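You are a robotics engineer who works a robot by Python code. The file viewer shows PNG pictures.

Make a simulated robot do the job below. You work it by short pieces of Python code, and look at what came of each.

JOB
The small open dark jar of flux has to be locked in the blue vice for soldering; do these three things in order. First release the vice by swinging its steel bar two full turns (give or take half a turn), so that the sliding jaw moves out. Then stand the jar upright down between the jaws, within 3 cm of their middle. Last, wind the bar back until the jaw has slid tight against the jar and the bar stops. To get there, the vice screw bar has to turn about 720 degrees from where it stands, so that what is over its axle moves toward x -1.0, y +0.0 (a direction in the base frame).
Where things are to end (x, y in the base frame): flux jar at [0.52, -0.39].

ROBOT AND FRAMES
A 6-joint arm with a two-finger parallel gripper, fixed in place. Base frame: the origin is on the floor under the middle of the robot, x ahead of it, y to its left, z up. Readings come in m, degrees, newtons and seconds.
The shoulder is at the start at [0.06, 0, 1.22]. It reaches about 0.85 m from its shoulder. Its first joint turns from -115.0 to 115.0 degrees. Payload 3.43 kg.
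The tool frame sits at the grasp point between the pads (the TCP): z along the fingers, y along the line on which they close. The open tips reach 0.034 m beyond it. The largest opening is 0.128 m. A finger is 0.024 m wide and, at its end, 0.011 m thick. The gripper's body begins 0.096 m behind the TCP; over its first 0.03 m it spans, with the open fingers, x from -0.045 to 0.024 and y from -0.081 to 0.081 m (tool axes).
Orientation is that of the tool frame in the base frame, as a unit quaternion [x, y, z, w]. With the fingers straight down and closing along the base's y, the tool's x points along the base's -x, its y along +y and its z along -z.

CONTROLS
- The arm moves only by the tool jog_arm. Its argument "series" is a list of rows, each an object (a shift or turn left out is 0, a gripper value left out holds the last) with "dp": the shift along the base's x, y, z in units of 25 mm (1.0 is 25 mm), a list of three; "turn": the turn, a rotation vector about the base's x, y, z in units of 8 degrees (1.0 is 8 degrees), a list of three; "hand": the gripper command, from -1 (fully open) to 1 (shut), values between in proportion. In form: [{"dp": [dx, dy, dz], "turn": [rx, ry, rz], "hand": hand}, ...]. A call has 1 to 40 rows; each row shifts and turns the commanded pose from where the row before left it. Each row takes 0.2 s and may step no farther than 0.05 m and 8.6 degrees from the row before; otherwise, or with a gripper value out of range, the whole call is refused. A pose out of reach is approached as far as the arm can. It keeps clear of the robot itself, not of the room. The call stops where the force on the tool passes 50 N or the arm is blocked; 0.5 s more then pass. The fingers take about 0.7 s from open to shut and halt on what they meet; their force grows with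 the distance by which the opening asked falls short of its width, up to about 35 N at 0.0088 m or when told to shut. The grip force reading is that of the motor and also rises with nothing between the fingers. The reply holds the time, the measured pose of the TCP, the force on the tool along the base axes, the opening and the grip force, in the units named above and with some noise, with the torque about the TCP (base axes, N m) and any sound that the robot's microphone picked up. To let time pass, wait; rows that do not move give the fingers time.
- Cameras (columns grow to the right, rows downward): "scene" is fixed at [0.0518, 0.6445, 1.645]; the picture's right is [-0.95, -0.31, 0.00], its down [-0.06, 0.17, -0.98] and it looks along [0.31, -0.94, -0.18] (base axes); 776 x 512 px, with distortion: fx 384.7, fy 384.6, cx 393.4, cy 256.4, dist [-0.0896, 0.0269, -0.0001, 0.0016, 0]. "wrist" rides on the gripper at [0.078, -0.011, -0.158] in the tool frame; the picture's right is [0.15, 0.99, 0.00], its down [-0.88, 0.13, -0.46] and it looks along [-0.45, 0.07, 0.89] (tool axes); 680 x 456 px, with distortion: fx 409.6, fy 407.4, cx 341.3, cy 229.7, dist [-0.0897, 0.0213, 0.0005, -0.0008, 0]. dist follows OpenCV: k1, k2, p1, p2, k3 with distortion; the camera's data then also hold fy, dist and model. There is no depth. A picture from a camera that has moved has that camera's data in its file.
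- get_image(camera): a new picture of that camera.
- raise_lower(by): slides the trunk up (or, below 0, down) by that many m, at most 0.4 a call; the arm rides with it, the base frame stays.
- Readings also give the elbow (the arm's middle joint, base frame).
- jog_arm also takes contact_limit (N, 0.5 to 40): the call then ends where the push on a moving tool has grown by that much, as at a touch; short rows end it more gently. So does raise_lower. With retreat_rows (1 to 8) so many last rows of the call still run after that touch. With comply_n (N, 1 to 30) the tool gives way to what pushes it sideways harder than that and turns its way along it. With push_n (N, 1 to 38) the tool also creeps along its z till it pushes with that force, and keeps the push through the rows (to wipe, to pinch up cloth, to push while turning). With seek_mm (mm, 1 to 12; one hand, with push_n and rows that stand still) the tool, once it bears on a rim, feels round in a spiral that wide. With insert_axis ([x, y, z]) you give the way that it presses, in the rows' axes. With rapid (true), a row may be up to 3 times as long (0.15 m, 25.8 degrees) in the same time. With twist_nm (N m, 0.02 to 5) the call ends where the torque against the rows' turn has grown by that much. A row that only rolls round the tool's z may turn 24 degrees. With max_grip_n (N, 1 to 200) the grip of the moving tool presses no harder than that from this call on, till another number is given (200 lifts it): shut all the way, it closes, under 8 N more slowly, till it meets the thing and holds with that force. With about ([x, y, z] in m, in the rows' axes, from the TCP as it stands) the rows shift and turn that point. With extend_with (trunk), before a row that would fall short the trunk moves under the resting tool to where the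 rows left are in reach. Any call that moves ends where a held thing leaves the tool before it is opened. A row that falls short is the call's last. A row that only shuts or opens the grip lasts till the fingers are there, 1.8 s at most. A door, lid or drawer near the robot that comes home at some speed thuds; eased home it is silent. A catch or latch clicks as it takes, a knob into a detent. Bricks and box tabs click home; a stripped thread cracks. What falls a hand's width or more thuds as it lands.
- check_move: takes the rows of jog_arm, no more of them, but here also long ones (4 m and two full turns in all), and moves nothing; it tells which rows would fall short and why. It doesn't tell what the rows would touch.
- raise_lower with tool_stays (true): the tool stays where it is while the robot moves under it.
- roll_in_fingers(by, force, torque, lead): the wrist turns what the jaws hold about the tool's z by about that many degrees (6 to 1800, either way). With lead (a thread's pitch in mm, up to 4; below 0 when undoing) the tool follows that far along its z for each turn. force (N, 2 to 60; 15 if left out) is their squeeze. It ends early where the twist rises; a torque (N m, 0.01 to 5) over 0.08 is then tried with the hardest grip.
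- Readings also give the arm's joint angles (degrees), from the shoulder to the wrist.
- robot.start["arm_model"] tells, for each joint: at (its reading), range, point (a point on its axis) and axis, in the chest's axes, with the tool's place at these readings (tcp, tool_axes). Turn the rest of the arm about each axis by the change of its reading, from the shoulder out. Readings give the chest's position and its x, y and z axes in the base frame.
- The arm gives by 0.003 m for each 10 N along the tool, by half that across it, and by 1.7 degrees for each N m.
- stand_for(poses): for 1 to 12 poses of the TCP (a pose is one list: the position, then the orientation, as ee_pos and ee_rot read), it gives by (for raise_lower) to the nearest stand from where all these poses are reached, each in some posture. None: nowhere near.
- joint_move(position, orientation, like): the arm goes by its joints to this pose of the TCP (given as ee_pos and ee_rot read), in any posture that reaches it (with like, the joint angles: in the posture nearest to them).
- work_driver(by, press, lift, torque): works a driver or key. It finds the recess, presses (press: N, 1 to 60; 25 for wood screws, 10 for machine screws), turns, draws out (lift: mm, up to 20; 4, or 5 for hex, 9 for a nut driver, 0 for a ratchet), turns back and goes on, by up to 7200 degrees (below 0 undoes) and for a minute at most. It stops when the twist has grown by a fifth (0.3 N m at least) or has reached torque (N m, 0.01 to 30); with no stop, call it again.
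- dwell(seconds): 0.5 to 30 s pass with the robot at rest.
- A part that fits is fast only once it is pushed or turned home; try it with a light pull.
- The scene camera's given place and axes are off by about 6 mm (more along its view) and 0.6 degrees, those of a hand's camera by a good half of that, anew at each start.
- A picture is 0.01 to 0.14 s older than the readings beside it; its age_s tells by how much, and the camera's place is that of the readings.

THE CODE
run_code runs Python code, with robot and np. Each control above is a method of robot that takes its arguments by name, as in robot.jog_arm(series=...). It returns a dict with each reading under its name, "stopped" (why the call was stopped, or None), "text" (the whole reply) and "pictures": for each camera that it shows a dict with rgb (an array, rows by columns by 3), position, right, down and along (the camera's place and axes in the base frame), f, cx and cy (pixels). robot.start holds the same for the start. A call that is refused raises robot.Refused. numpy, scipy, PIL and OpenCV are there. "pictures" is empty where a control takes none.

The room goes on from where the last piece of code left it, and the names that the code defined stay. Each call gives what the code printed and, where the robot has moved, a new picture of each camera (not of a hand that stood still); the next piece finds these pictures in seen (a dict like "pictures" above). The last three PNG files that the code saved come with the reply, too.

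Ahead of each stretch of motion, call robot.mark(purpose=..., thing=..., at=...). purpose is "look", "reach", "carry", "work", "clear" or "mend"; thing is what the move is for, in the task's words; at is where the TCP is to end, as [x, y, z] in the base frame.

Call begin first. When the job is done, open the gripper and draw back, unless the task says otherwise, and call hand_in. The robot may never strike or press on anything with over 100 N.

Request:
begin()

```text
The code runs in /workdir/runs/start0.
t: 0.0
ee_pos: [0.2947, -0.3293, 1.2077]
ee_rot: [0.0, 1.0, 0.001, 0.001]
ft_force: [-0.3, 0.5, -0.5]
moment: [0.01, -0.01, 0.02]
gripper_width: 0.1285
gripper_force: 0.0
joint angles: [54.6, 13.4, 0.0, 91.0, 0.0, 75.6, -54.6]
elbow: [0.1201, -0.0868, 1.5016]
trunk travel left (down, up): [-0.9, 0.09]
chest position: [0.0002, -0.0003, 1.2209]
chest axes: [[1.0, 0.0, 0.0], [0.0, 1.0, 0.0], [0.0, 0.0, 1.0]]
at 0 s; pictures: scene, wrist
```

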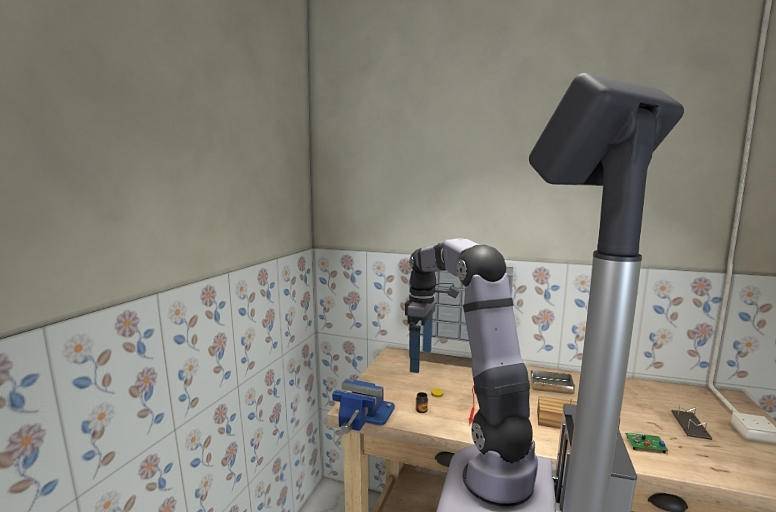

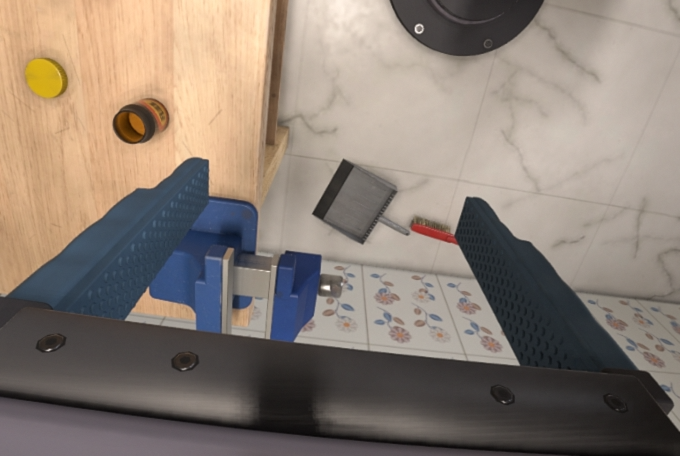

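```python
import cv2, json
from PIL import Image
st=robot.start
print(st.keys())
for k,v in st.items():
    if k!='pictures': print(k,v)
for c,p in st['pictures'].items():
    print(c,{k:v for k,v in p.items() if k!='rgb'})
def crop(p,box,s,name):
    im=Image.fromarray(p['rgb']).crop(box)
    im=im.resize((int(im.width*s),int(im.height*s)),Image.BICUBIC); im.save(name)
crop(st['pictures']['scene'],(320,340,480,460),7,'a.png')
crop(st['pictures']['wrist'],(100,150,400,370),4,'b.png')
crop(st['pictures']['wrist'],(0,30,200,180),5,'c.png')
```

```text
dict_keys(['stopped', 'text', 't', 'ee_pos', 'ee_rot', 'ft_force', 'moment', 'gripper_width', 'gripper_force', 'joint angles', 'elbow', 'trunk travel left (down, up)', 'chest position', 'chest axes', 'pictures', 'arm_model'])
stopped None
text t: 0.0
ee_pos: [0.2947, -0.3293, 1.2077]
ee_rot: [0.0, 1.0, 0.001, 0.001]
ft_force: [-0.3, 0.5, -0.5]
moment: [0.01, -0.01, 0.02]
gripper_width: 0.1285
gripper_force: 0.0
joint angles: [54.6, 13.4, 0.0, 91.0, 0.0, 75.6, -54.6]
elbow: [0.1201, -0.0868, 1.5016]
trunk travel left (down, up): [-0.9, 0.09]
chest position: [0.0002, -0.0003, 1.2209]
chest axes: [[1.0, 0.0, 0.0], [0.0, 1.0, 0.0], [0.0, 0.0, 1.0]]
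t 0.0
ee_pos [0.2947, -0.3293, 1.2077]
ee_rot [0.0, 1.0, 0.001, 0.001]
ft_force [-0.3, 0.5, -0.5]
moment [0.01, -0.01, 0.02]
gripper_width 0.1285
gripper_force 0.0
joint angles [54.6, 13.4, 0.0, 91.0, 0.0, 75.6, -54.6]
elbow [0.1201, -0.0868, 1.5016]
trunk travel left (down, up) [-0.9, 0.09]
chest position [0.0002, -0.0003, 1.2209]
chest axes [[1.0, 0.0, 0.0], [0.0, 1.0, 0.0], [0.0, 0.0, 1.0]]
arm_model {'at': [54.59, 13.43, 0.0, 90.98, -0.01, 75.59, -54.59], 'range': [[-112.0, 112.0], [-18.0, 155.0], [0.0, 0.0], [2.0, 147.0], [-164.0, 164.0], [-115.0, 115.0], [-172.0, 172.0]], 'point': [[0.06, 0.0, -0.1], [0.06, 0.0, 0.0], [0.072, -0.0169, 0.0867], [0.1197, -0.084, 0.2807], [0.1792, -0.1676, 0.2905], [0.2948, -0.3302, 0.2392], [0.2948, -0.3302, 0.1692]], 'axis': [[0.0, 0.0, -1.0], [0.815, 0.5794, 0.0], [0.0, 0.0, 0.0], [0.815, 0.5794, 0.0], [0.5612, -0.7894, -0.2489], [0.815, 0.5795, -0.0001], [-0.0001, -0.0001, -1.0]], 'slides': [False, False, False, False, False, False, False], 'tcp': [0.2948, -0.3303, -0.0118], 'tool_axes': [[-1.0, -0.0001, 0.0001], [-0.0001, 1.0, -0.0001], [-0.0001, -0.0001, -1.0]]}
scene {'position': array([0.0518, 0.6445, 1.645 ]), 'right': array([-0.9503, -0.3112,  0.    ]), 'down': array([-0.0553,  0.1688, -0.9841]), 'along': array([ 0.3063, -0.9352, -0.1777]), 'f': 384.7, 'cx': 393.4, 'cy': 256.4, 'fy': 384.6, 'dist': array([-0.0896,  0.0269, -0.0001,  0.0016,  0.    ]), 'model': 'radial', 'age_s': 0.082}
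wrist {'position': array([ 0.2178, -0.3398,  1.3653]), 'right': array([-1.471e-01,  9.891e-01, -3.000e-04]), 'down': array([0.8806, 0.1311, 0.4554]), 'along': array([ 0.4505,  0.0668, -0.8903]), 'f': 409.6, 'cx': 341.3, 'cy': 229.7, 'fy': 407.4, 'dist': array([-0.0897,  0.0213,  0.0005, -0.0008,  0.    ]), 'model': 'radial', 'age_s': 0.103}
at 0 s; pictures: a.png, b.png, c.png
```

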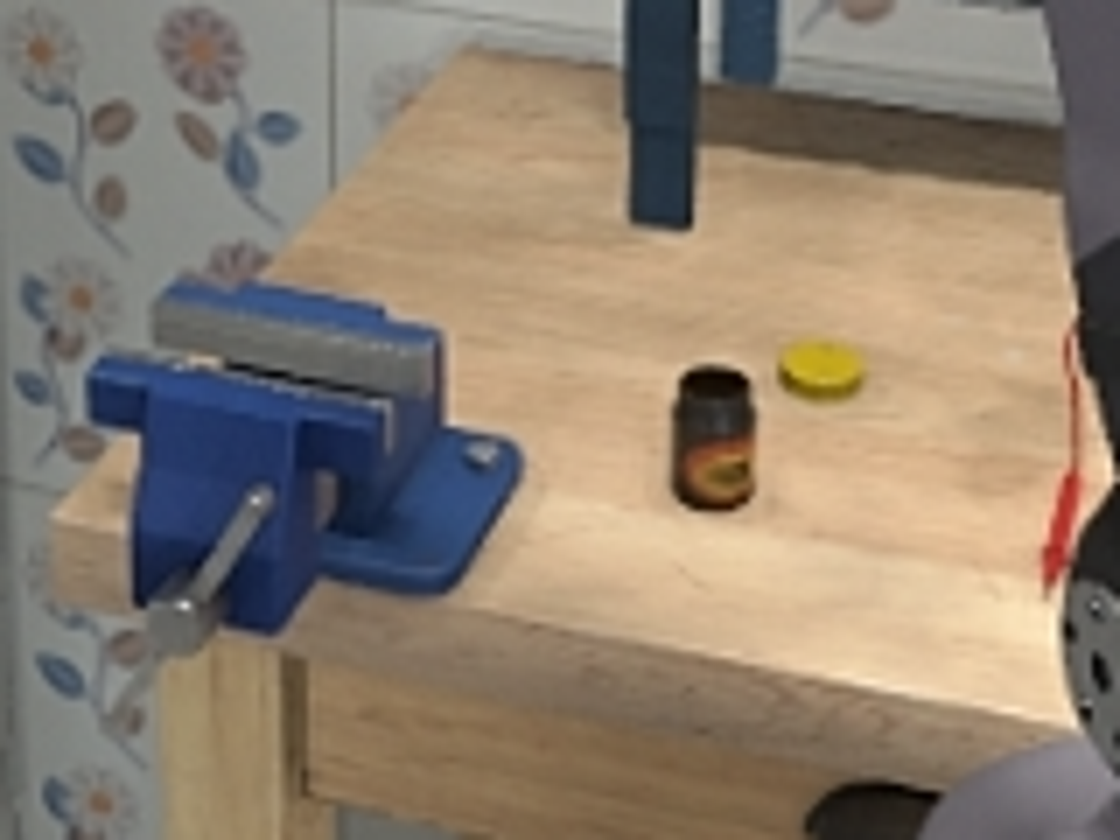

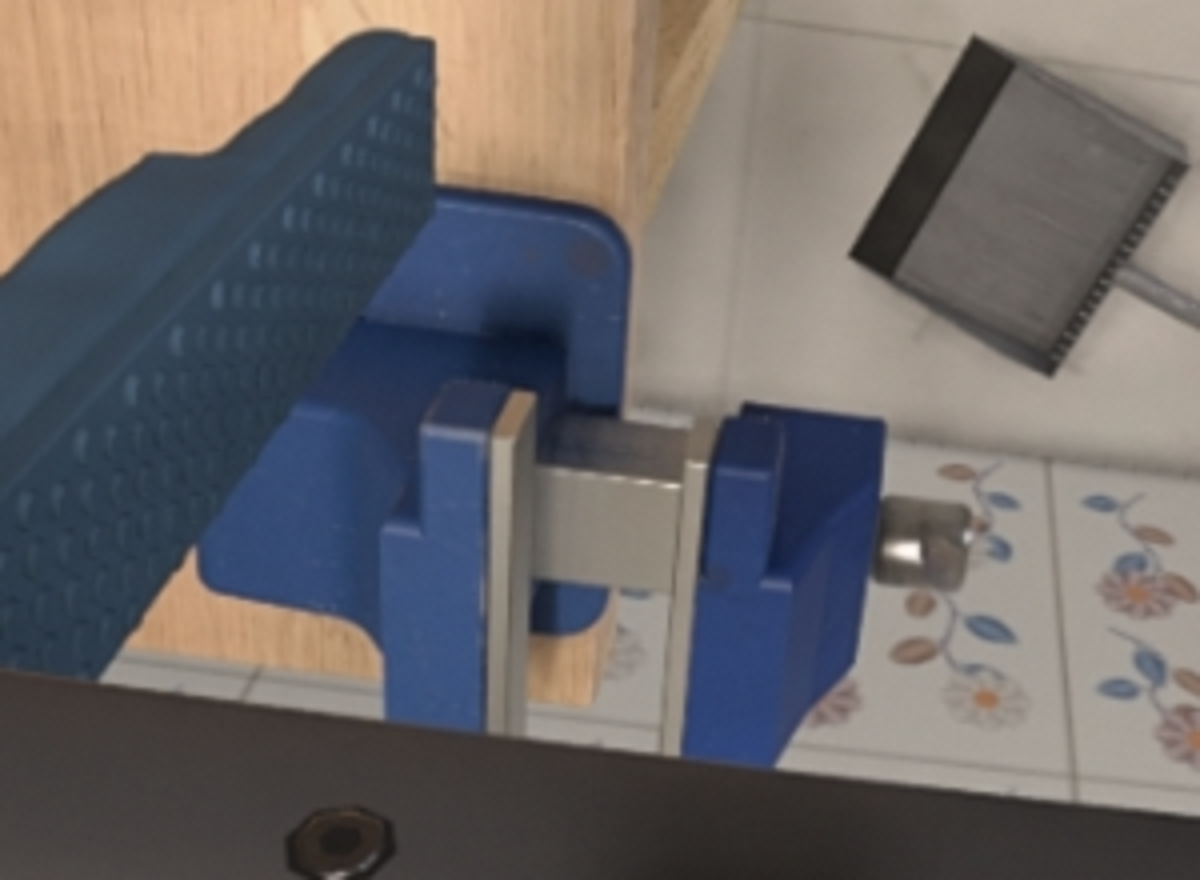

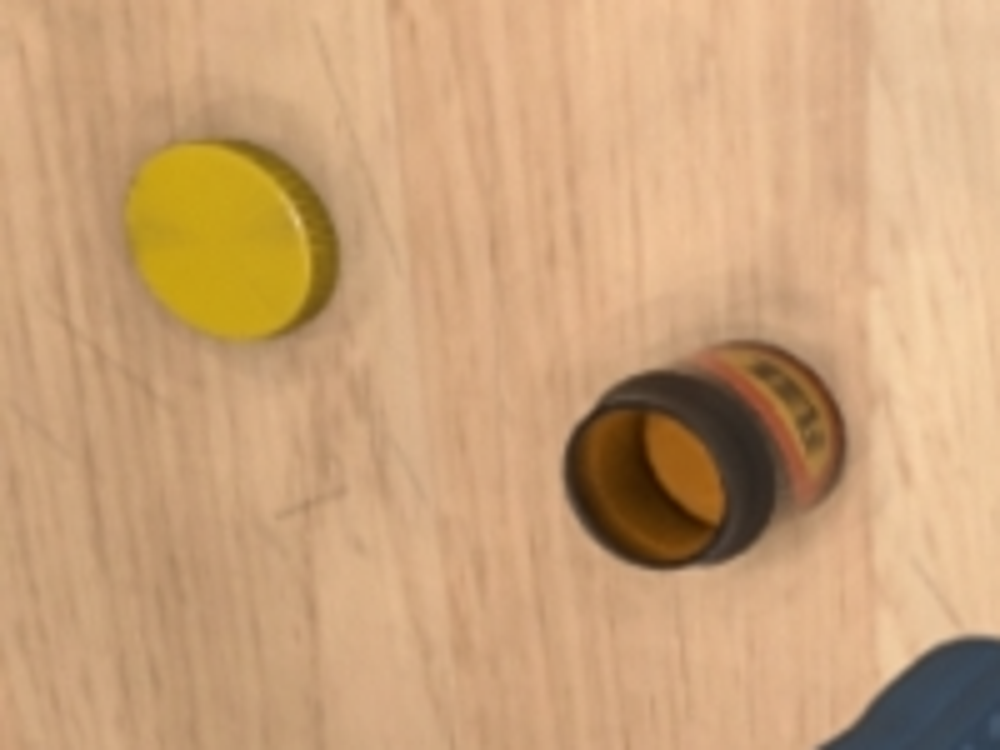

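```python
from scipy.spatial.transform import Rotation as Rot
def Kof(p): return np.array([[p['f'],0,p['cx']],[0,p['fy'],p['cy']],[0,0,1.]])
def Rof(p): return np.array([p['right'],p['down'],p['along']])
def ray(p,uv):
    n=cv2.undistortPointsIter(np.array([[uv]],float),Kof(p),np.array(p['dist'],float),None,None,(3,100,1e-9))[0,0]
    d=Rof(p).T@np.array([n[0],n[1],1]); return np.array(p['position'],float),d/np.linalg.norm(d)
def proj(p,X):
    X=np.atleast_2d(np.array(X,float)); Xc=(X-p['position'])@Rof(p).T
    return cv2.projectPoints(Xc,np.zeros(3),np.zeros(3),Kof(p),np.array(p['dist'],float))[0][:,0]
def tri(obs):
    A=np.zeros((3,3));b=np.zeros(3);rs=[]
    for p,uv in obs:
        o,d=ray(p,uv);M=np.eye(3)-np.outer(d,d);A+=M;b+=M@o;rs.append((o,M))
    X=np.linalg.solve(A,b);return X.round(4),[round(float(np.linalg.norm(M@(X-o))),4) for o,M in rs]
def onplane(p,uv,ax,val):
    o,d=ray(p,uv);return (o+d*(val-o[ax])/d[ax]).round(4)
S0=st['pictures']['scene'];W0=st['pictures']['wrist']
def un(x,y,box,s): return (box[0]+(x+0.5)/s-0.5,box[1]+(y+0.5)/s-0.5)
a=lambda x,y:un(x,y,(320,340),7); b=lambda x,y:un(x,y,(100,150),4); c=lambda x,y:un(x,y,(0,30),5)
print('jar top',tri([(S0,a(715,382)),(W0,c(645,487))]))
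print('lid top',tri([(S0,a(822,362)),(W0,c(218,241))]))
print('hub end',tri([(S0,a(173,630)),(W0,b(968,545))]))
print('fixed jaw top near corner',tri([(S0,a(432,347)),(W0,b(513,436))]))
print('moving jaw top near corner',tri([(S0,a(390,402)),(W0,b(688,462))]))
print('table corner',tri([(S0,a(55,520)),(W0,b(592,703))]))
print('bar tip',tri([(S0,a(260,497)),(W0,b(950,548))]))
imgs=[robot.get_image(camera='scene')['pictures']['scene']['rgb'].astype(float) for i in range(6)]
Sm=dict(S0);Sm['rgb']=np.mean(imgs,0).astype(np.uint8)
crop(Sm,(325,370,405,455),12,'a.png')
imgs=[robot.get_image(camera='wrist')['pictures']['wrist']['rgb'].astype(float) for i in range(6)]
Wm=dict(W0);Wm['rgb']=np.mean(imgs,0).astype(np.uint8)
crop(Wm,(280,240,370,320),12,'b.png')
```

```text
jar top (array([ 0.343 , -0.5521,  0.933 ]), [0.0035, 0.0035])
lid top (array([ 0.313 , -0.6781,  0.88  ]), [0.0028, 0.0028])
hub end (array([ 0.5195, -0.2941,  0.9234]), [0.0031, 0.0031])
fixed jaw top near corner (array([ 0.4461, -0.423 ,  1.005 ]), [0.0038, 0.0038])
moving jaw top near corner (array([ 0.45  , -0.3783,  1.001 ]), [0.0037, 0.0037])
table corner (array([ 0.6457, -0.4205,  0.8756]), [0.0045, 0.0045])
bar tip (array([ 0.4795, -0.3056,  0.9883]), [0.0005, 0.0005])
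at 0 s; pictures: a.png, b.png
```

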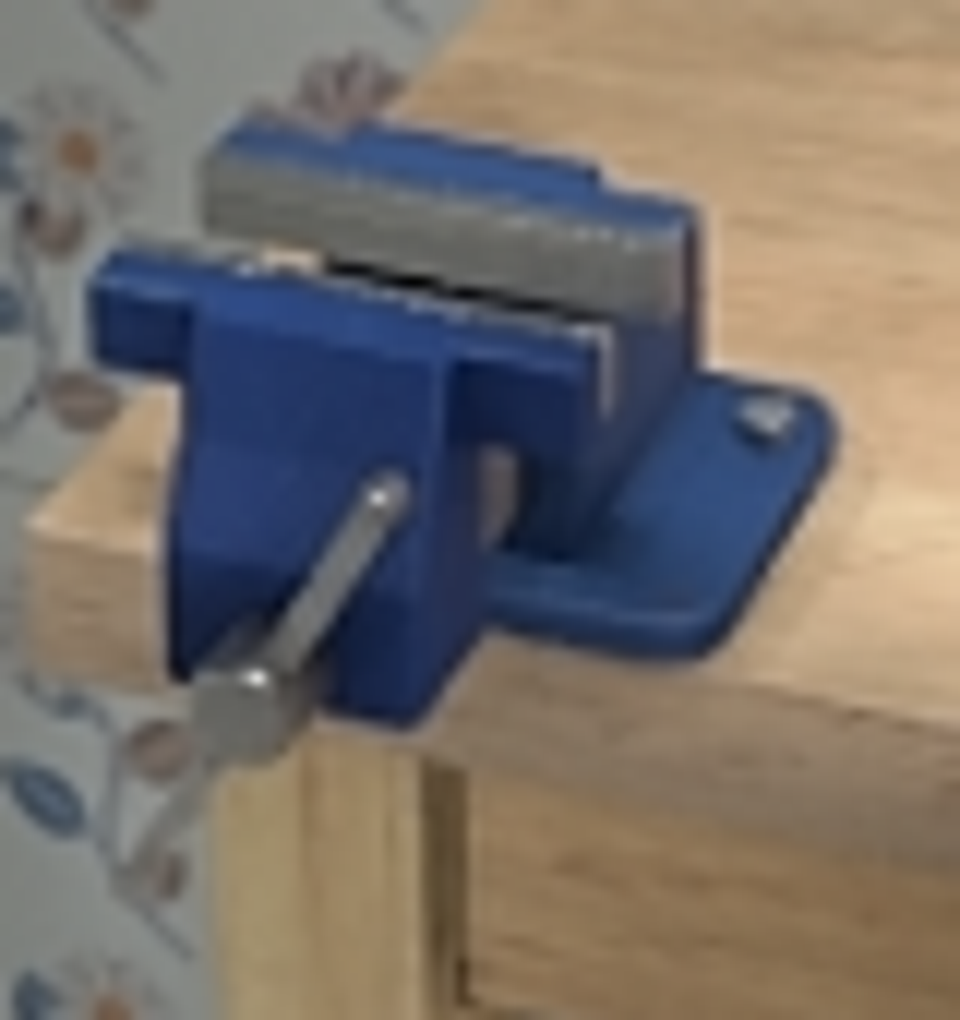

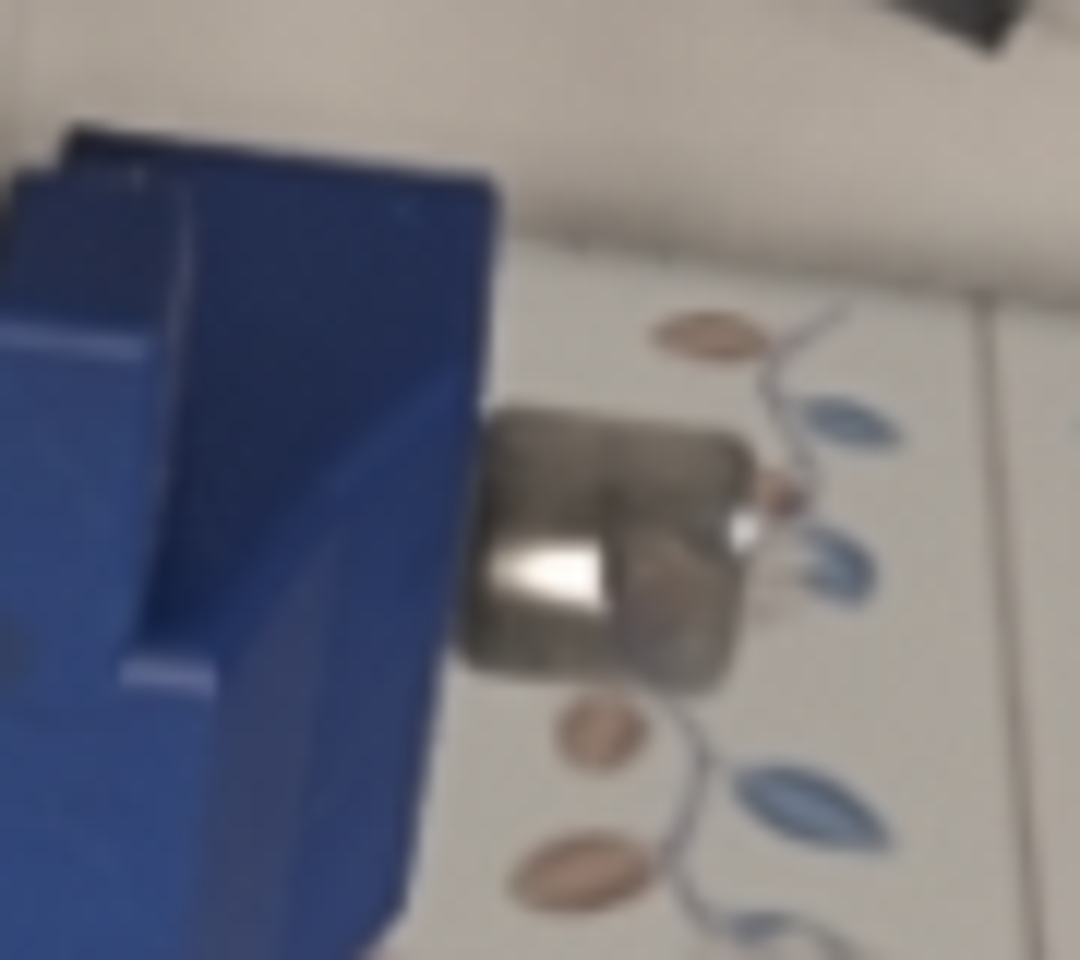

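```python
for z in (0.94,0.95,0.96): print(z,onplane(W0,b(600,480),2,z),onplane(W0,b(600,585),2,z))
print('jaw faces',onplane(W0,b(515,440),2,1.003),onplane(W0,b(508,730),2,1.003),onplane(W0,b(687,465),2,1.003),onplane(W0,b(664,750),2,1.003))
print('hub',onplane(W0,b(877,540),2,0.923),onplane(W0,b(968,545),2,0.923),onplane(W0,b(920,496),2,0.923),onplane(W0,b(915,588),2,0.923))
print('jar',[onplane(W0,c(*q),2,0.933) for q in [(565,470),(728,500),(640,403),(660,570)]])
AM=st['arm_model']; at=np.array(AM['at']); PT=np.array(AM['point']); AX=np.array(AM['axis']); RNG=np.array(AM['range'])
def fk(q,cz):
    R=np.eye(3);t=np.zeros(3)
    for i in range(7):
        if i==2: continue
        ax=AX[i]/np.linalg.norm(AX[i]);Ri=Rot.from_rotvec(ax*np.radians(q[i]-at[i])).as_matrix()
        t=t+R@(PT[i]-Ri@PT[i]);R=R@Ri
    return R@np.array(AM['tcp'])+t+[0,0,cz],R@np.array(AM['tool_axes']).T
from scipy.optimize import least_squares
def ik(p,R,q0,cz):
    def f(q):
        pp,RR=fk(q,cz);return np.r_[(pp-p)*5,Rot.from_matrix(RR@R.T).as_rotvec(),1e-5*(q-q0)]
    s=least_squares(f,q0);return s.x,np.linalg.norm(s.fun[:6])
def Rtilt(t): # t: degrees from straight down toward -y ; closing along x, camera on -y / top side
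    R0=np.array([[0,-1,0],[-1,0,0],[0,0,-1.]]).T
    return Rot.from_rotvec([-np.radians(t),0,0]).as_matrix()@R0
print(Rtilt(90).round(2))
from scipy.spatial.transform import Slerp
def trace(poses,q,cz,n=8):
    for (p0,R0),(p1,R1) in zip(poses[:-1],poses[1:]):
        sl=Slerp([0,1],Rot.from_matrix([R0,R1]))
        for s in np.linspace(0,1,n+1)[1:]:
            q,e=ik(np.array(p0)*(1-s)+np.array(p1)*s,sl(s).as_matrix(),q,cz);print(q.round(0),round(e,4))
        print()
    return q
cz=1.13
Rs=Rot.from_quat(st['ee_rot']).as_matrix()
q=trace([([0.2947,-0.3293,1.117],Rs),([0.52,-0.2,0.98],Rtilt(90))],at.copy(),cz)
q=trace([([0.52-0.055*np.sin(t),-0.28,0.923+0.055*np.cos(t)],Rtilt(90)) for t in np.radians([0,90,180,270,360])],q,cz,2)
q=trace([([0.52,-0.24,0.98],Rtilt(90)),([0.40,-0.35,1.08],Rtilt(45)),([0.343,-0.55,0.93],Rtilt(20)),([0.343,-0.55,1.07],Rtilt(20)),([0.52,-0.39,1.07],Rtilt(20)),([0.52,-0.39,1.0],Rtilt(20))],q,cz,3)
```

```text
0.94 [ 0.5047 -0.4116  0.94  ] [ 0.5449 -0.4099  0.94  ]
0.95 [ 0.4979 -0.4099  0.95  ] [ 0.5373 -0.4083  0.95  ]
0.96 [ 0.4912 -0.4082  0.96  ] [ 0.5296 -0.4066  0.96  ]
jaw faces [ 0.4531 -0.4235  1.003 ] [ 0.5529 -0.424   1.003 ] [ 0.4541 -0.3785  1.003 ] [ 0.5532 -0.3787  1.003 ]
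hub [ 0.526  -0.3236  0.923 ] [ 0.5236 -0.294   0.923 ] [ 0.5069 -0.3121  0.923 ] [ 0.5434 -0.3088  0.923 ]
jar [array([ 0.3451, -0.5698,  0.933 ]), array([ 0.3471, -0.5341,  0.933 ]), array([ 0.3284, -0.5521,  0.933 ]), array([ 0.3649, -0.5502,  0.933 ])]
[[ 0. -1.  0.]
 [-0.  0. -1.]
 [ 1.  0. -0.]]
[ 43.  14.   0.  95. -13.  71. -47.] 0.0
[ 31.  17.  -0.  97. -26.  70. -39.] 0.0
[ 21.  23.   0.  98. -38.  72. -32.] 0.0
[ 13.  30.   0.  97. -48.  75. -27.] 0.0
[  6.  38.   0.  95. -58.  79. -24.] 0.0
[  0.  47.   0.  92. -67.  84. -24.] 0.0
[ -4.  56.   0.  89. -75.  89. -26.] 0.0
[ -6.  64.   0.  86. -84.  93. -29.] 0.0

[  4.  66.   0.  91. -94.  89. -22.] 0.0
[  4.  69.   0.  95. -94.  89. -16.] 0.0

[  4.  76.   0.  84. -94.  89. -20.] 0.0
[  4.  84.   0.  71. -93.  88. -25.] 0.0

[  3.  82.   0.  66. -93.  88. -32.] 0.0
[  3.  82.   0.  59. -93.  88. -39.] 0.0

[  3.  73.   0.  74. -93.  88. -33.] 0.0
[  4.  65.   0.  86. -93.  88. -29.] 0.0

[  5.  44.   0. 104. -86.  75. -33.] 0.0
[ 14.  27.   0. 112. -79.  59. -48.] 0.0
[ 27.  16.   0. 110. -58.  48. -78.] 0.0

[ 40.  24.   0. 103. -48.  38. -95.] 0.0
[  50.   37.    0.   89.  -31.   36. -118.] 0.0
[  59.   54.    0.   64.  -14.   46. -140.] 0.0

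[  59.   50.    0.   62.  -13.   51. -142.] 0.0
[  59.   47.    0.   58.  -12.   58. -144.] 0.0
[  59.   46.    0.   51.  -11.   66. -146.] 0.0

[  50.   44.    0.   56.  -14.   66. -136.] 0.0
[  42.   44.    0.   55.  -16.   68. -127.] 0.0
[  33.   49.    0.   47.  -17.   74. -120.] 0.0

[  33.   49.    0.   51.  -18.   70. -119.] 0.0
[  33.   50.    0.   54.  -18.   66. -118.] 0.0
[  33.   51.    0.   57.  -19.   63. -116.] 0.0
at 0 s; pictures: none, as the robot has not moved
```

```python
cur={'p':np.array(st['ee_pos']),'R':Rot.from_quat(st['ee_rot']).as_matrix()}
def upd(r):
    cur['p']=np.array(r['ee_pos']);cur['R']=Rot.from_quat(r['ee_rot']).as_matrix()
def rows_from(ps,Rs_,hands=None,p0=None,R0=None):
    p=cur['p'] if p0 is None else p0;R=cur['R'] if R0 is None else R0;rows=[]
    for i,(pp,RR) in enumerate(zip(ps,Rs_)):
        row={'dp':((np.array(pp)-p)/0.025).tolist(),'turn':(np.degrees(Rot.from_matrix(RR@R.T).as_rotvec())/8).tolist()}
        if hands is not None and hands[i] is not None: row['hand']=float(hands[i])
        rows.append(row);p=np.array(pp);R=RR
    return rows
def ease(n,k=0.25):
    t=(np.arange(n)+0.5)/n;v=np.minimum(1,np.minimum(t,1-t)/k+0.15);return np.cumsum(v)/v.sum()
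def line(p1,R1,n):
    sl=Slerp([0,1],Rot.from_matrix([cur['R'],R1]));s=np.clip(ease(n),0,1)
    return [cur['p']*(1-x)+np.array(p1)*x for x in s],[sl(x).as_matrix() for x in s]
tgt=[0.525,-0.205,0.982]
robot.mark(purpose='reach',thing='vice bar',at=tgt)
r=robot.raise_lower(by=-0.09);print(r['text']);upd(r)
ps,RR=line(tgt,Rtilt(90),20)
rows=rows_from(ps,RR)
print(robot.check_move(series=rows)['text'])
```

```text
t: 1.6
ee_pos: [0.2944, -0.3312, 1.1185]
ee_rot: [0.0, 1.0, 0.001, 0.001]
ft_force: [0.5, 0.3, -0.8]
moment: [0.0, 0.02, 0.03]
gripper_width: 0.1285
gripper_force: 0.0
joint angles: [54.6, 13.4, 0.0, 90.9, 0.0, 75.7, -54.6]
elbow: [0.1173, -0.083, 1.4118]
trunk travel left (down, up): [-0.81, 0.18]
chest position: [0.0002, -0.0006, 1.131]
chest axes: [[1.0, 0.0, 0.0001], [0.0, 1.0, 0.0], [-0.0001, 0.0, 1.0]]
every row is in reach
at 2 s; pictures: scene, wrist
```

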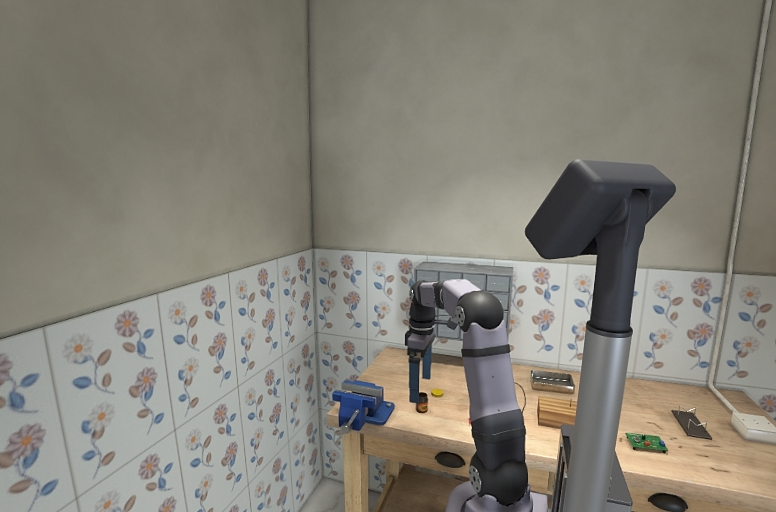

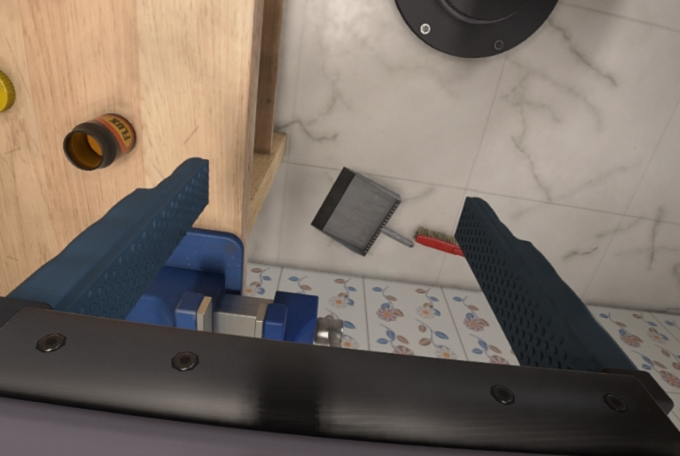

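```python
W1=seen['wrist']
def boxdist(P,lo,hi): return np.linalg.norm(np.maximum(0,np.maximum(np.array(lo)-P,P-np.array(hi))))
dm=min(boxdist(p+R@np.array([sx*0.012,sy*0.076,0.034]),[0.44,-0.5,0.84],[0.6,-0.29,1.005]) for p,R in zip(ps,RR) for sx in(-1,1) for sy in(-1,1))
print(dm)
if dm>0.02:
    rows=rows_from(ps,RR,hands=list(np.linspace(-1,-0.1,20)))
    r=robot.jog_arm(series=rows);print(r['text']);upd(r)
```

```text
0.008299016869979914
at 2 s; pictures: none, as the robot has not moved
```

```python
def bez(ctrl,R1,n,rs=(0,1)):
    from math import comb
    C=np.array([cur['p']]+list(ctrl),float);m=len(C)-1
    u=np.linspace(0,1,400);B=sum(comb(m,i)*((1-u)**(m-i)*u**i)[:,None]*C[i] for i in range(m+1))
    L=np.r_[0,np.cumsum(np.linalg.norm(np.diff(B,axis=0),axis=1))];L/=L[-1]
    s=np.clip(ease(n),0,1);sl=Slerp([0,1],Rot.from_matrix([cur['R'],R1]))
    return [np.array([np.interp(x,L,B[:,k]) for k in range(3)]) for x in s],[sl(np.clip((x-rs[0])/(rs[1]-rs[0]),0,1)).as_matrix() for x in s]
ps,RR=bez([[0.42,-0.19,1.08],tgt],Rtilt(90),20)
dm=min(boxdist(p+R@np.array([sx*0.012,sy*0.076,0.034]),[0.44,-0.5,0.84],[0.6,-0.29,1.005]) for p,R in zip(ps,RR) for sx in(-1,1) for sy in(-1,1))
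rows=rows_from(ps,RR,hands=list(np.linspace(-1,-0.1,20)))
ck=robot.check_move(series=rows)['text'];print(dm,ck)
if dm>0.02 and 'every row' in ck:
    r=robot.jog_arm(series=rows);print(r['text']);upd(r)
```

```text
0.03617462076199621 every row is in reach
t: 6.0
ee_pos: [0.5255, -0.2023, 0.9812]
ee_rot: [0.5, -0.499, 0.5, 0.5]
ft_force: [-0.1, -0.2, 0.2]
moment: [0.01, -0.01, -0.05]
gripper_width: 0.0709
gripper_force: 0.0
joint angles: [-5.9, 64.9, 0.0, 84.7, -85.1, 93.0, -30.4]
elbow: [0.3421, 0.0312, 1.2231]
joints allow a turn about the tool's z of: [200.0, -140.0]
trunk travel left (down, up): [-0.81, 0.18]
chest position: [0.0004, -0.0006, 1.131]
chest axes: [[1.0, 0.0, -0.0001], [0.0, 1.0, 0.0], [0.0001, 0.0, 1.0]]
at 6 s; pictures: scene, wrist
```

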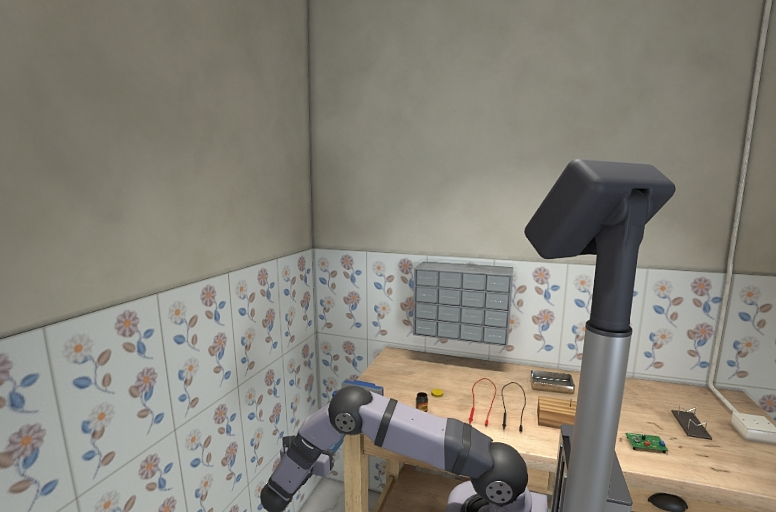

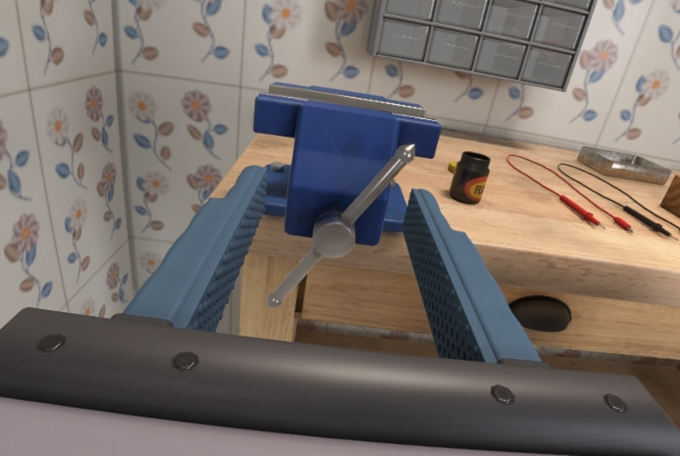

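```python
def avg(cam,n=5):
    L=[robot.get_image(camera=cam)['pictures'][cam] for i in range(n)]
    p=dict(L[-1]);p['rgb']=np.mean([x['rgb'].astype(float) for x in L],0).astype(np.uint8);return p
W2=avg('wrist');print({k:v for k,v in W2.items() if k!='rgb'})
crop(W2,(240,70,450,320),4,'a.png')
crop(W2,(435,140,505,215),12,'b.png')
crop(W1,(50,100,150,185),10,'c.png')
```

```text
{'position': array([ 0.5375, -0.0428,  1.0579]), 'right': array([-0.9888, -0.0019,  0.1497]), 'down': array([-0.1343,  0.4531, -0.8813]), 'along': array([-0.0662, -0.8914, -0.4483]), 'f': 409.6, 'cx': 341.3, 'cy': 229.7, 'fy': 407.4, 'dist': array([-0.0897,  0.0213,  0.0005, -0.0008,  0.    ]), 'model': 'radial', 'age_s': 0.107}
at 6 s; pictures: a.png, b.png, c.png
```

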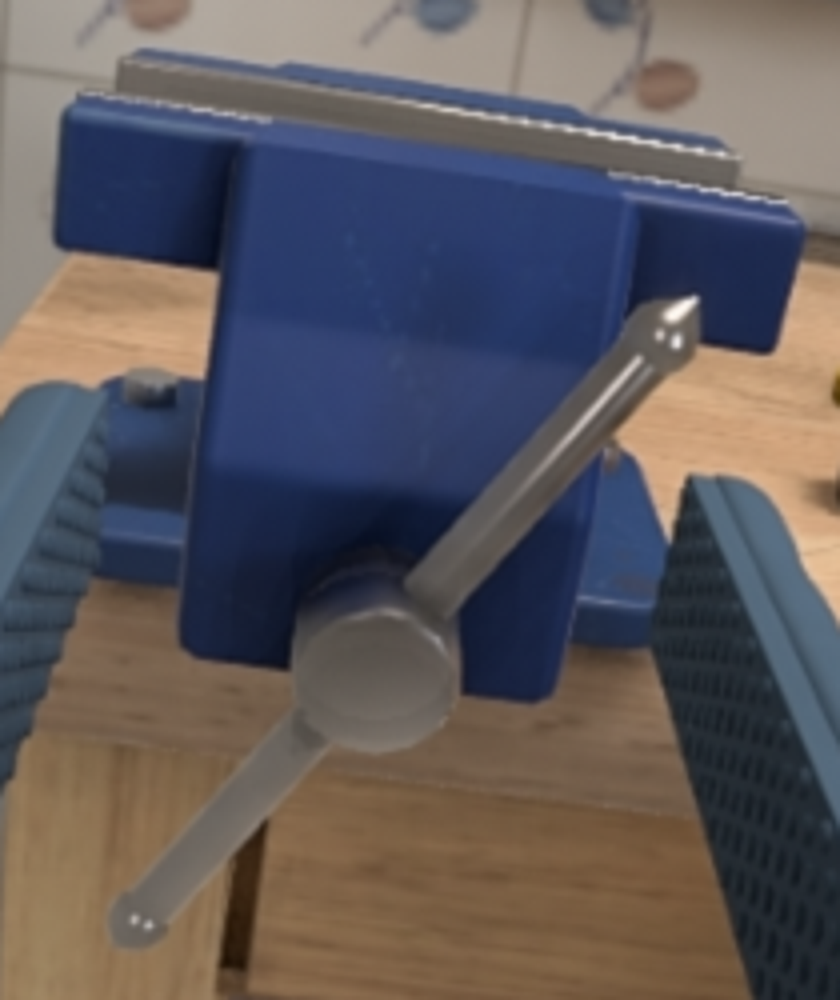

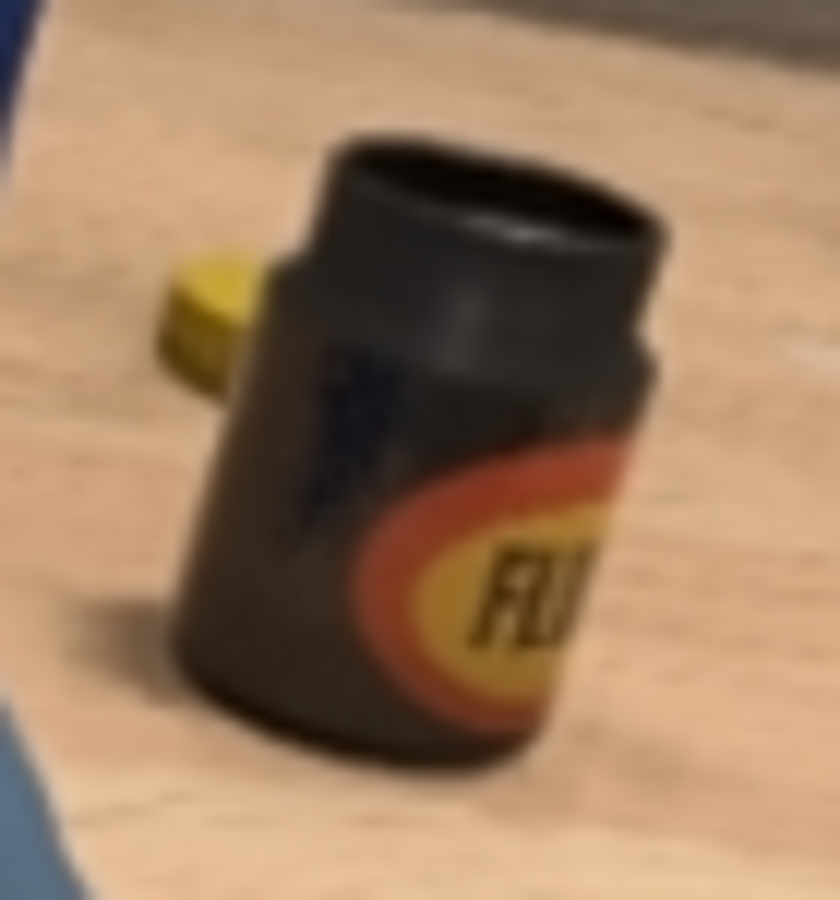

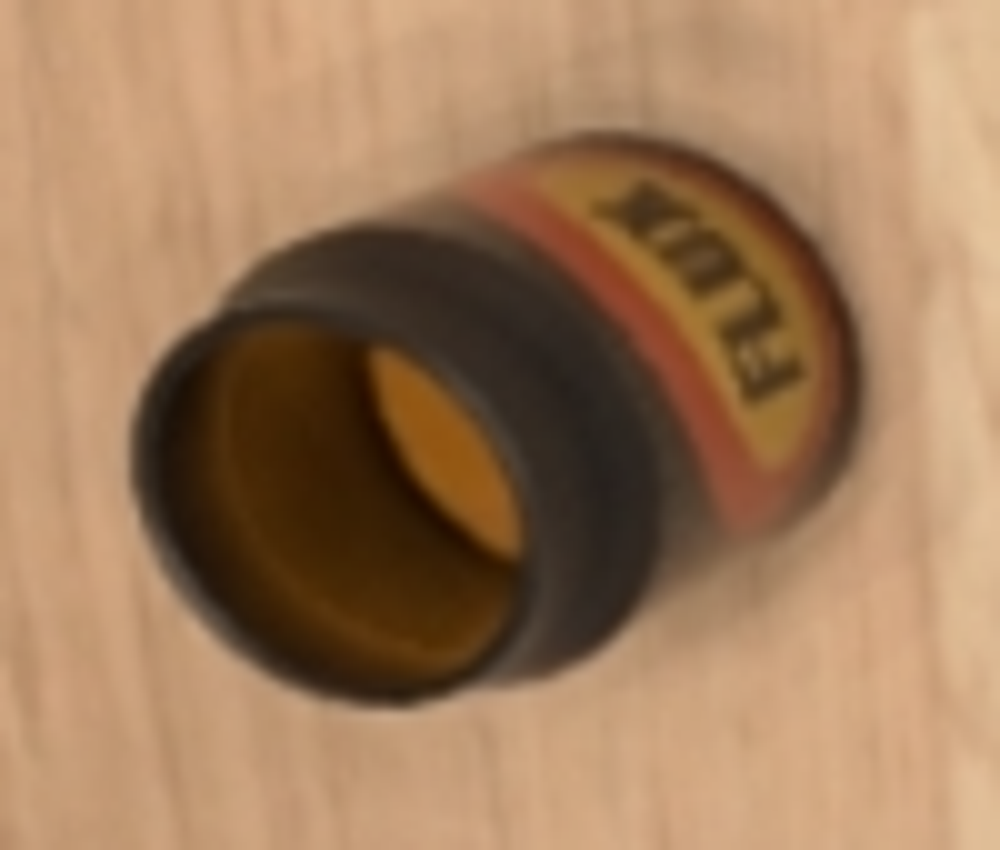

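```python
a2=lambda x,y:un(x,y,(240,70),4); b2=lambda x,y:un(x,y,(435,140),12); c1=lambda x,y:un(x,y,(50,100),10)
s12=lambda x,y:un(x,y,(325,370),12); w12=lambda x,y:un(x,y,(280,240),12)
feat={'jar':[(W0,c(645,487)),(W1,c1(330,503)),(W2,b2(497,192)),(S0,a(715,382))],
'ballU':[(W2,a2(665,334)),(W0,w12(675,612)),(S0,s12(383,500))],
'ballL':[(W2,a2(138,920)),(S0,s12(140,885))],
'hub':[(W2,a2(377,682)),(W0,w12(745,560)),(S0,s12(245,720))],
'mjlow':[(W2,a2(553,702)),(W0,w12(495,180)),(S0,s12(412,728))],
'fjR':[(W2,a2(740,160)),(W0,b(521,438)),(S0,s12(678,232))],
'fjL':[(W2,a2(119,62)),(S0,s12(203,165))],
'mjR':[(W2,a2(789,203)),(W0,b(702,463)),(S0,s12(604,337))],
}
for k,o in feat.items(): print(k,tri(o))
def corr(p,xw,xs):
    x=xs if p['f']<400 else xw
    q=dict(p);R=Rof(p).T;U,_,Vt=np.linalg.svd(R);R=U@Vt
    q['position']=p['position']+R@x[:3];R=R@Rot.from_rotvec(x[3:6]).as_matrix()
    q['right'],q['down'],q['along']=R.T;return q
def bundle(feat):
    names=list(feat);X0=np.concatenate([tri(feat[k])[0] for k in names])
    def f(v):
        xw,xs=v[:6],v[6:12];res=[xw[:3]/0.003,xw[3:]/np.radians(0.35),xs[:3]/0.006,xs[3:]/np.radians(0.6)]
        for i,k in enumerate(names):
            for p,uv in feat[k]: res.append((proj(corr(p,xw,xs),v[12+3*i:15+3*i])[0]-uv)/0.6)
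        return np.concatenate(res)
    s=least_squares(f,np.r_[np.zeros(12),X0],x_scale=0.01)
    C=np.linalg.inv(s.jac.T@s.jac);sd=np.sqrt(np.diag(C))
    print('cost',s.cost,'xw',s.x[:6].round(4),'xs',s.x[6:12].round(4))
    for i,k in enumerate(names): print(k,s.x[12+3*i:15+3*i].round(4),sd[12+3*i:15+3*i].round(4))
    return s.x[:6],s.x[6:12]
xw,xs=bundle(feat)
# finger tips in the tool frame
def tipcheck(p,r,uvs):
    R=Rot.from_quat(r['ee_rot']).as_matrix();P=np.array(r['ee_pos'])
    for uv in uvs:
        o,d=ray(p,uv);o=R.T@(o-P);d=R.T@d
        print((o+d*(0.034-o[2])/d[2]).round(4),end=' ')
    print(r['gripper_width']/2)
for cw in (np.zeros(6),xw):
    tipcheck(corr(W0,cw,xs),st,[b(434,40),(467,197),b(434,210)]);tipcheck(corr(W2,cw,xs),r,[a2(106,392),a2(690,476),a2(100,565),a2(653,645)])
```

```text
jar (array([ 0.3434, -0.552 ,  0.9342]), [0.0028, 0.0011, 0.0008, 0.0043])
ballU (array([ 0.4832, -0.3065,  0.9874]), [0.0012, 0.0025, 0.0037])
ballL (array([ 0.563 , -0.3252,  0.8405]), [0.0003, 0.0003])
hub (array([ 0.5205, -0.2951,  0.9224]), [0.0021, 0.0034, 0.0052])
mjlow (array([ 0.4859, -0.3264,  0.9067]), [0.0007, 0.0034, 0.003])
fjR (array([ 0.4498, -0.4242,  1.0018]), [0.0027, 0.0036, 0.0052])
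fjL (array([ 0.592 , -0.4295,  0.9974]), [0.0044, 0.0044])
mjR (array([ 0.4505, -0.375 ,  1.0007]), [0.0009, 0.0033, 0.0041])
cost 11.253560949393503 xw [ 0.0011  0.0014  0.0009  0.0062  0.0044 -0.0015] xs [-0.0002 -0.0005 -0.0007  0.0013 -0.0044 -0.0008]
jar [ 0.343  -0.5465  0.9385] [0.0022 0.0041 0.0026]
ballU [ 0.4827 -0.3034  0.9896] [0.0022 0.0029 0.002 ]
ballL [ 0.5586 -0.306   0.8569] [0.003  0.0067 0.0055]
hub [ 0.5204 -0.2913  0.9248] [0.0025 0.0029 0.0025]
mjlow [ 0.4845 -0.3227  0.9094] [0.0023 0.003  0.0025]
fjR [ 0.4508 -0.4191  1.0028] [0.0023 0.0033 0.002 ]
fjL [ 0.5916 -0.4204  1.0023] [0.0033 0.0059 0.0021]
mjR [ 0.4504 -0.3714  1.0029] [0.0022 0.003  0.0019]
[ 0.0086 -0.0662  0.034 ] [0.0081 0.0643 0.034 ] [-0.0143 -0.0661  0.034 ] 0.06425
[ 0.008  -0.0395  0.034 ] [0.0079 0.0343 0.034 ] [-0.0157 -0.0386  0.034 ] [-0.0165  0.0349  0.034 ] 0.03545
[ 0.0085 -0.064   0.034 ] [0.0083 0.0662 0.034 ] [-0.0142 -0.0638  0.034 ] 0.06425
[ 0.008  -0.0374  0.034 ] [0.008  0.0362 0.034 ] [-0.0156 -0.0365  0.034 ] [-0.0162  0.0368  0.034 ] 0.03545
at 6 s; pictures: none, as the robot has not moved
```

```python
L=[robot.get_image(camera='wrist') for i in range(8)]
print(L[0]['text'])
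print(np.array([x['pictures']['wrist']['position'] for x in L]))
print([x.get('ee_pos') for x in L])
print(fk(np.array(r['joint angles']),1.131)[0])
crop(W2,(235,155,285,225),12,'a.png');crop(W2,(395,180,445,250),12,'b.png')
```

```text
taken
[[ 0.5375 -0.0428  1.0579]
 [ 0.5375 -0.0428  1.0579]
 [ 0.5375 -0.0428  1.0579]
 [ 0.5375 -0.0428  1.0579]
 [ 0.5375 -0.0428  1.0579]
 [ 0.5375 -0.0428  1.0579]
 [ 0.5375 -0.0428  1.0579]
 [ 0.5375 -0.0428  1.0579]]
[None, None, None, None, None, None, None, None]
[ 0.52556911 -0.2029566   0.98212672]
at 6 s; pictures: a.png, b.png
```

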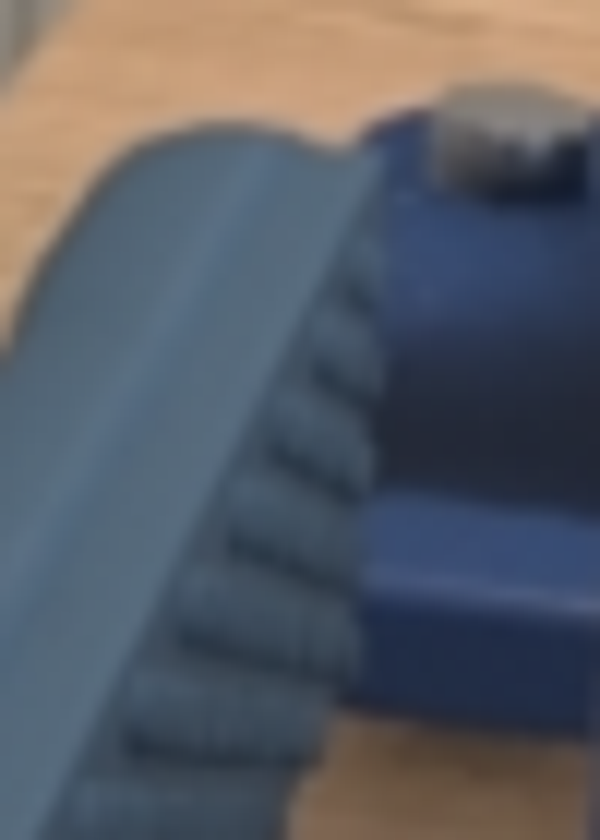

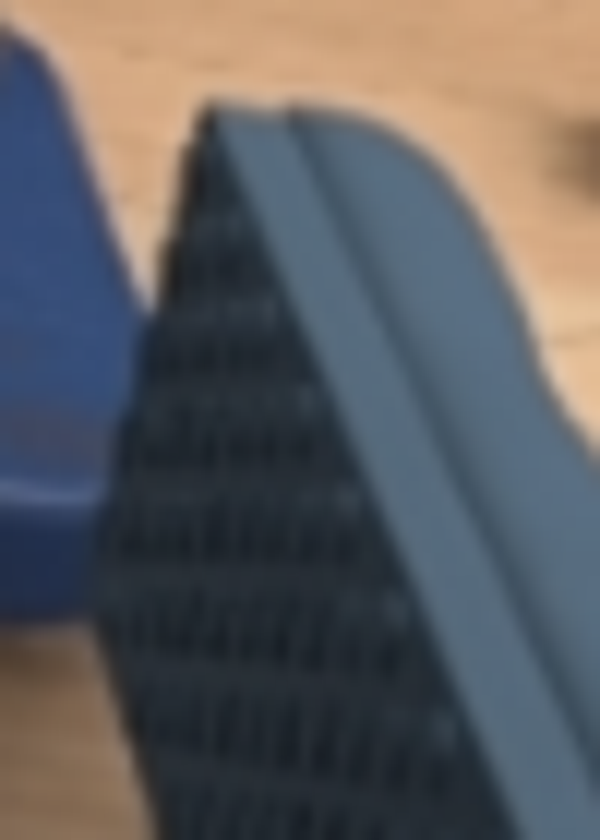

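```python
r2=r
P2=np.array([0.5255,-0.2026,0.9817]);R2=Rot.from_quat(r2['ee_rot']).as_matrix()
print(R2.T@(W2['position']-P2), Rs.T@(W0['position']-np.array(st['ee_pos'])))
tips=[(W2,P2,R2,0.03545,1,-1,un(385,150,(235,155),12)),(W2,P2,R2,0.03545,1,1,un(205,103,(395,180),12)),(W2,P2,R2,0.03545,-1,1,un(90,605,(395,180),12)),(W2,P2,R2,0.03545,-1,-1,un(355,665,(235,155),12))]
def bundle2(feat,tips):
    names=list(feat);X0=np.concatenate([tri(feat[k])[0] for k in names])
    def f(v):
        xw,xs=v[:6],v[6:12];res=[xw[:3]/0.003,xw[3:]/np.radians(0.35),xs[:3]/0.006,xs[3:]/np.radians(0.6),v[12:15]/[0.002,0.001,0.0015]]
        for i,k in enumerate(names):
            for p,uv in feat[k]: res.append((proj(corr(p,xw,xs),v[15+3*i:18+3*i])[0]-uv)/0.8)
        for p,P,R,h,sx,sy,uv in tips:
            res.append((proj(corr(p,xw,xs),P+R@np.array([sx*(0.012+v[12]),sy*(h+v[13]),0.034+v[14]]))[0]-uv)/1.5)
        return np.concatenate(res)
    s=least_squares(f,np.r_[np.zeros(15),X0],x_scale=0.01)
    sd=np.sqrt(np.diag(np.linalg.inv(s.jac.T@s.jac)))
    print('cost',s.cost,'xw',s.x[:6].round(4),'xs',s.x[6:12].round(4),s.x[12:15].round(4))
    out={}
    for i,k in enumerate(names): print(k,s.x[15+3*i:18+3*i].round(4),sd[15+3*i:18+3*i].round(4));out[k]=s.x[15+3*i:18+3*i]
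    return s.x[:6],s.x[6:12],out
xw,xs,G=bundle2(feat,tips)
```

```text
[ 0.07637188 -0.01208351 -0.15971163] [ 0.07658463 -0.01018463 -0.15777417]
cost 11.187090465501182 xw [ 0.0025 -0.0029 -0.0011 -0.003   0.003  -0.0003] xs [-0.0005 -0.0012 -0.0004  0.0013 -0.0024  0.0025] [-0.0002  0.0007 -0.0023]
jar [ 0.3417 -0.5466  0.9381] [0.0013 0.0022 0.0017]
ballU [ 0.4819 -0.3031  0.9918] [0.0007 0.0013 0.0009]
ballL [ 0.5583 -0.3061  0.8581] [0.0013 0.0076 0.006 ]
hub [ 0.5198 -0.2908  0.9271] [0.0007 0.0016 0.0011]
mjlow [ 0.4839 -0.3222  0.9113] [0.0008 0.0016 0.0011]
fjR [ 0.4498 -0.4188  1.004 ] [0.001  0.0015 0.0011]
fjL [ 0.5909 -0.4212  1.0036] [0.0017 0.0067 0.0016]
mjR [ 0.4494 -0.3711  1.0045] [0.0009 0.0013 0.001 ]
at 6 s; pictures: none, as the robot has not moved
```

```python
HX,HZ,RAD=0.520,0.926,0.052
RC=Rtilt(90)
def peg(th,y): return np.array([HX-RAD*np.sin(np.radians(th)),y,HZ+RAD*np.cos(np.radians(th))])
cur['p']=np.array([0.5255,-0.2032,0.982]);cur['R']=RC
Y0=-0.282;pitch=0.008
p_in=peg(-9,Y0)
robot.mark(purpose='reach',thing='vice bar',at=p_in.tolist())
ps,RR=line(p_in,RC,9)
r=robot.jog_arm(series=rows_from(ps,RR,hands=[1]*9));print(r['text']);cur['p']=p_in
Wa=r['pictures'].get('wrist')
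if r['stopped'] is None and np.linalg.norm(r['ft_force'])<4:
    ths=[-4,2,8,16,26]+list(np.arange(38,171,12.))+[180]
    ps=[peg(t,Y0+pitch*max(0,t-5)/360) for t in ths]
    robot.mark(purpose='work',thing='vice bar',at=ps[-1].tolist())
    r=robot.jog_arm(series=rows_from(ps,[RC]*len(ps)));print(r['text']);cur['p']=ps[-1]
if Wa is not None: Image.fromarray(Wa['rgb']).save('a.png')
```

```text
t: 8.2
ee_pos: [0.5279, -0.2853, 0.9774]
ee_rot: [0.5, -0.499, 0.5, 0.501]
ft_force: [0.6, -0.2, 0.2]
moment: [0.0, 0.02, 0.02]
gripper_width: 0.0001
gripper_force: 27.2
joint angles: [4.1, 65.7, 0.0, 84.0, -93.7, 88.0, -30.3]
elbow: [0.3449, -0.0177, 1.2179]
joints allow a turn about the tool's z of: [200.0, -140.0]
trunk travel left (down, up): [-0.81, 0.18]
chest position: [0.0003, -0.0006, 1.1309]
chest axes: [[1.0, 0.0, 0.0], [0.0, 1.0, 0.0], [0.0, 0.0, 1.0]]
t: 12.3
ee_pos: [0.5179, -0.28, 0.8737]
ee_rot: [0.499, -0.499, 0.5, 0.502]
ft_force: [-2.8, -0.5, 0.6]
moment: [-0.03, -0.02, -0.06]
gripper_width: 0.0001
gripper_force: 27.7
joint angles: [3.6, 82.8, 0.0, 72.0, -93.2, 88.7, -25.2]
elbow: [0.3614, -0.0176, 1.1318]
joints allow a turn about the tool's z of: [190.0, -140.0]
trunk travel left (down, up): [-0.81, 0.18]
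chest position: [0.0001, -0.0008, 1.1309]
chest axes: [[1.0, 0.0, 0.0002], [0.0, 1.0, 0.0001], [-0.0002, -0.0001, 1.0]]
at 12 s; pictures: scene, wrist
```

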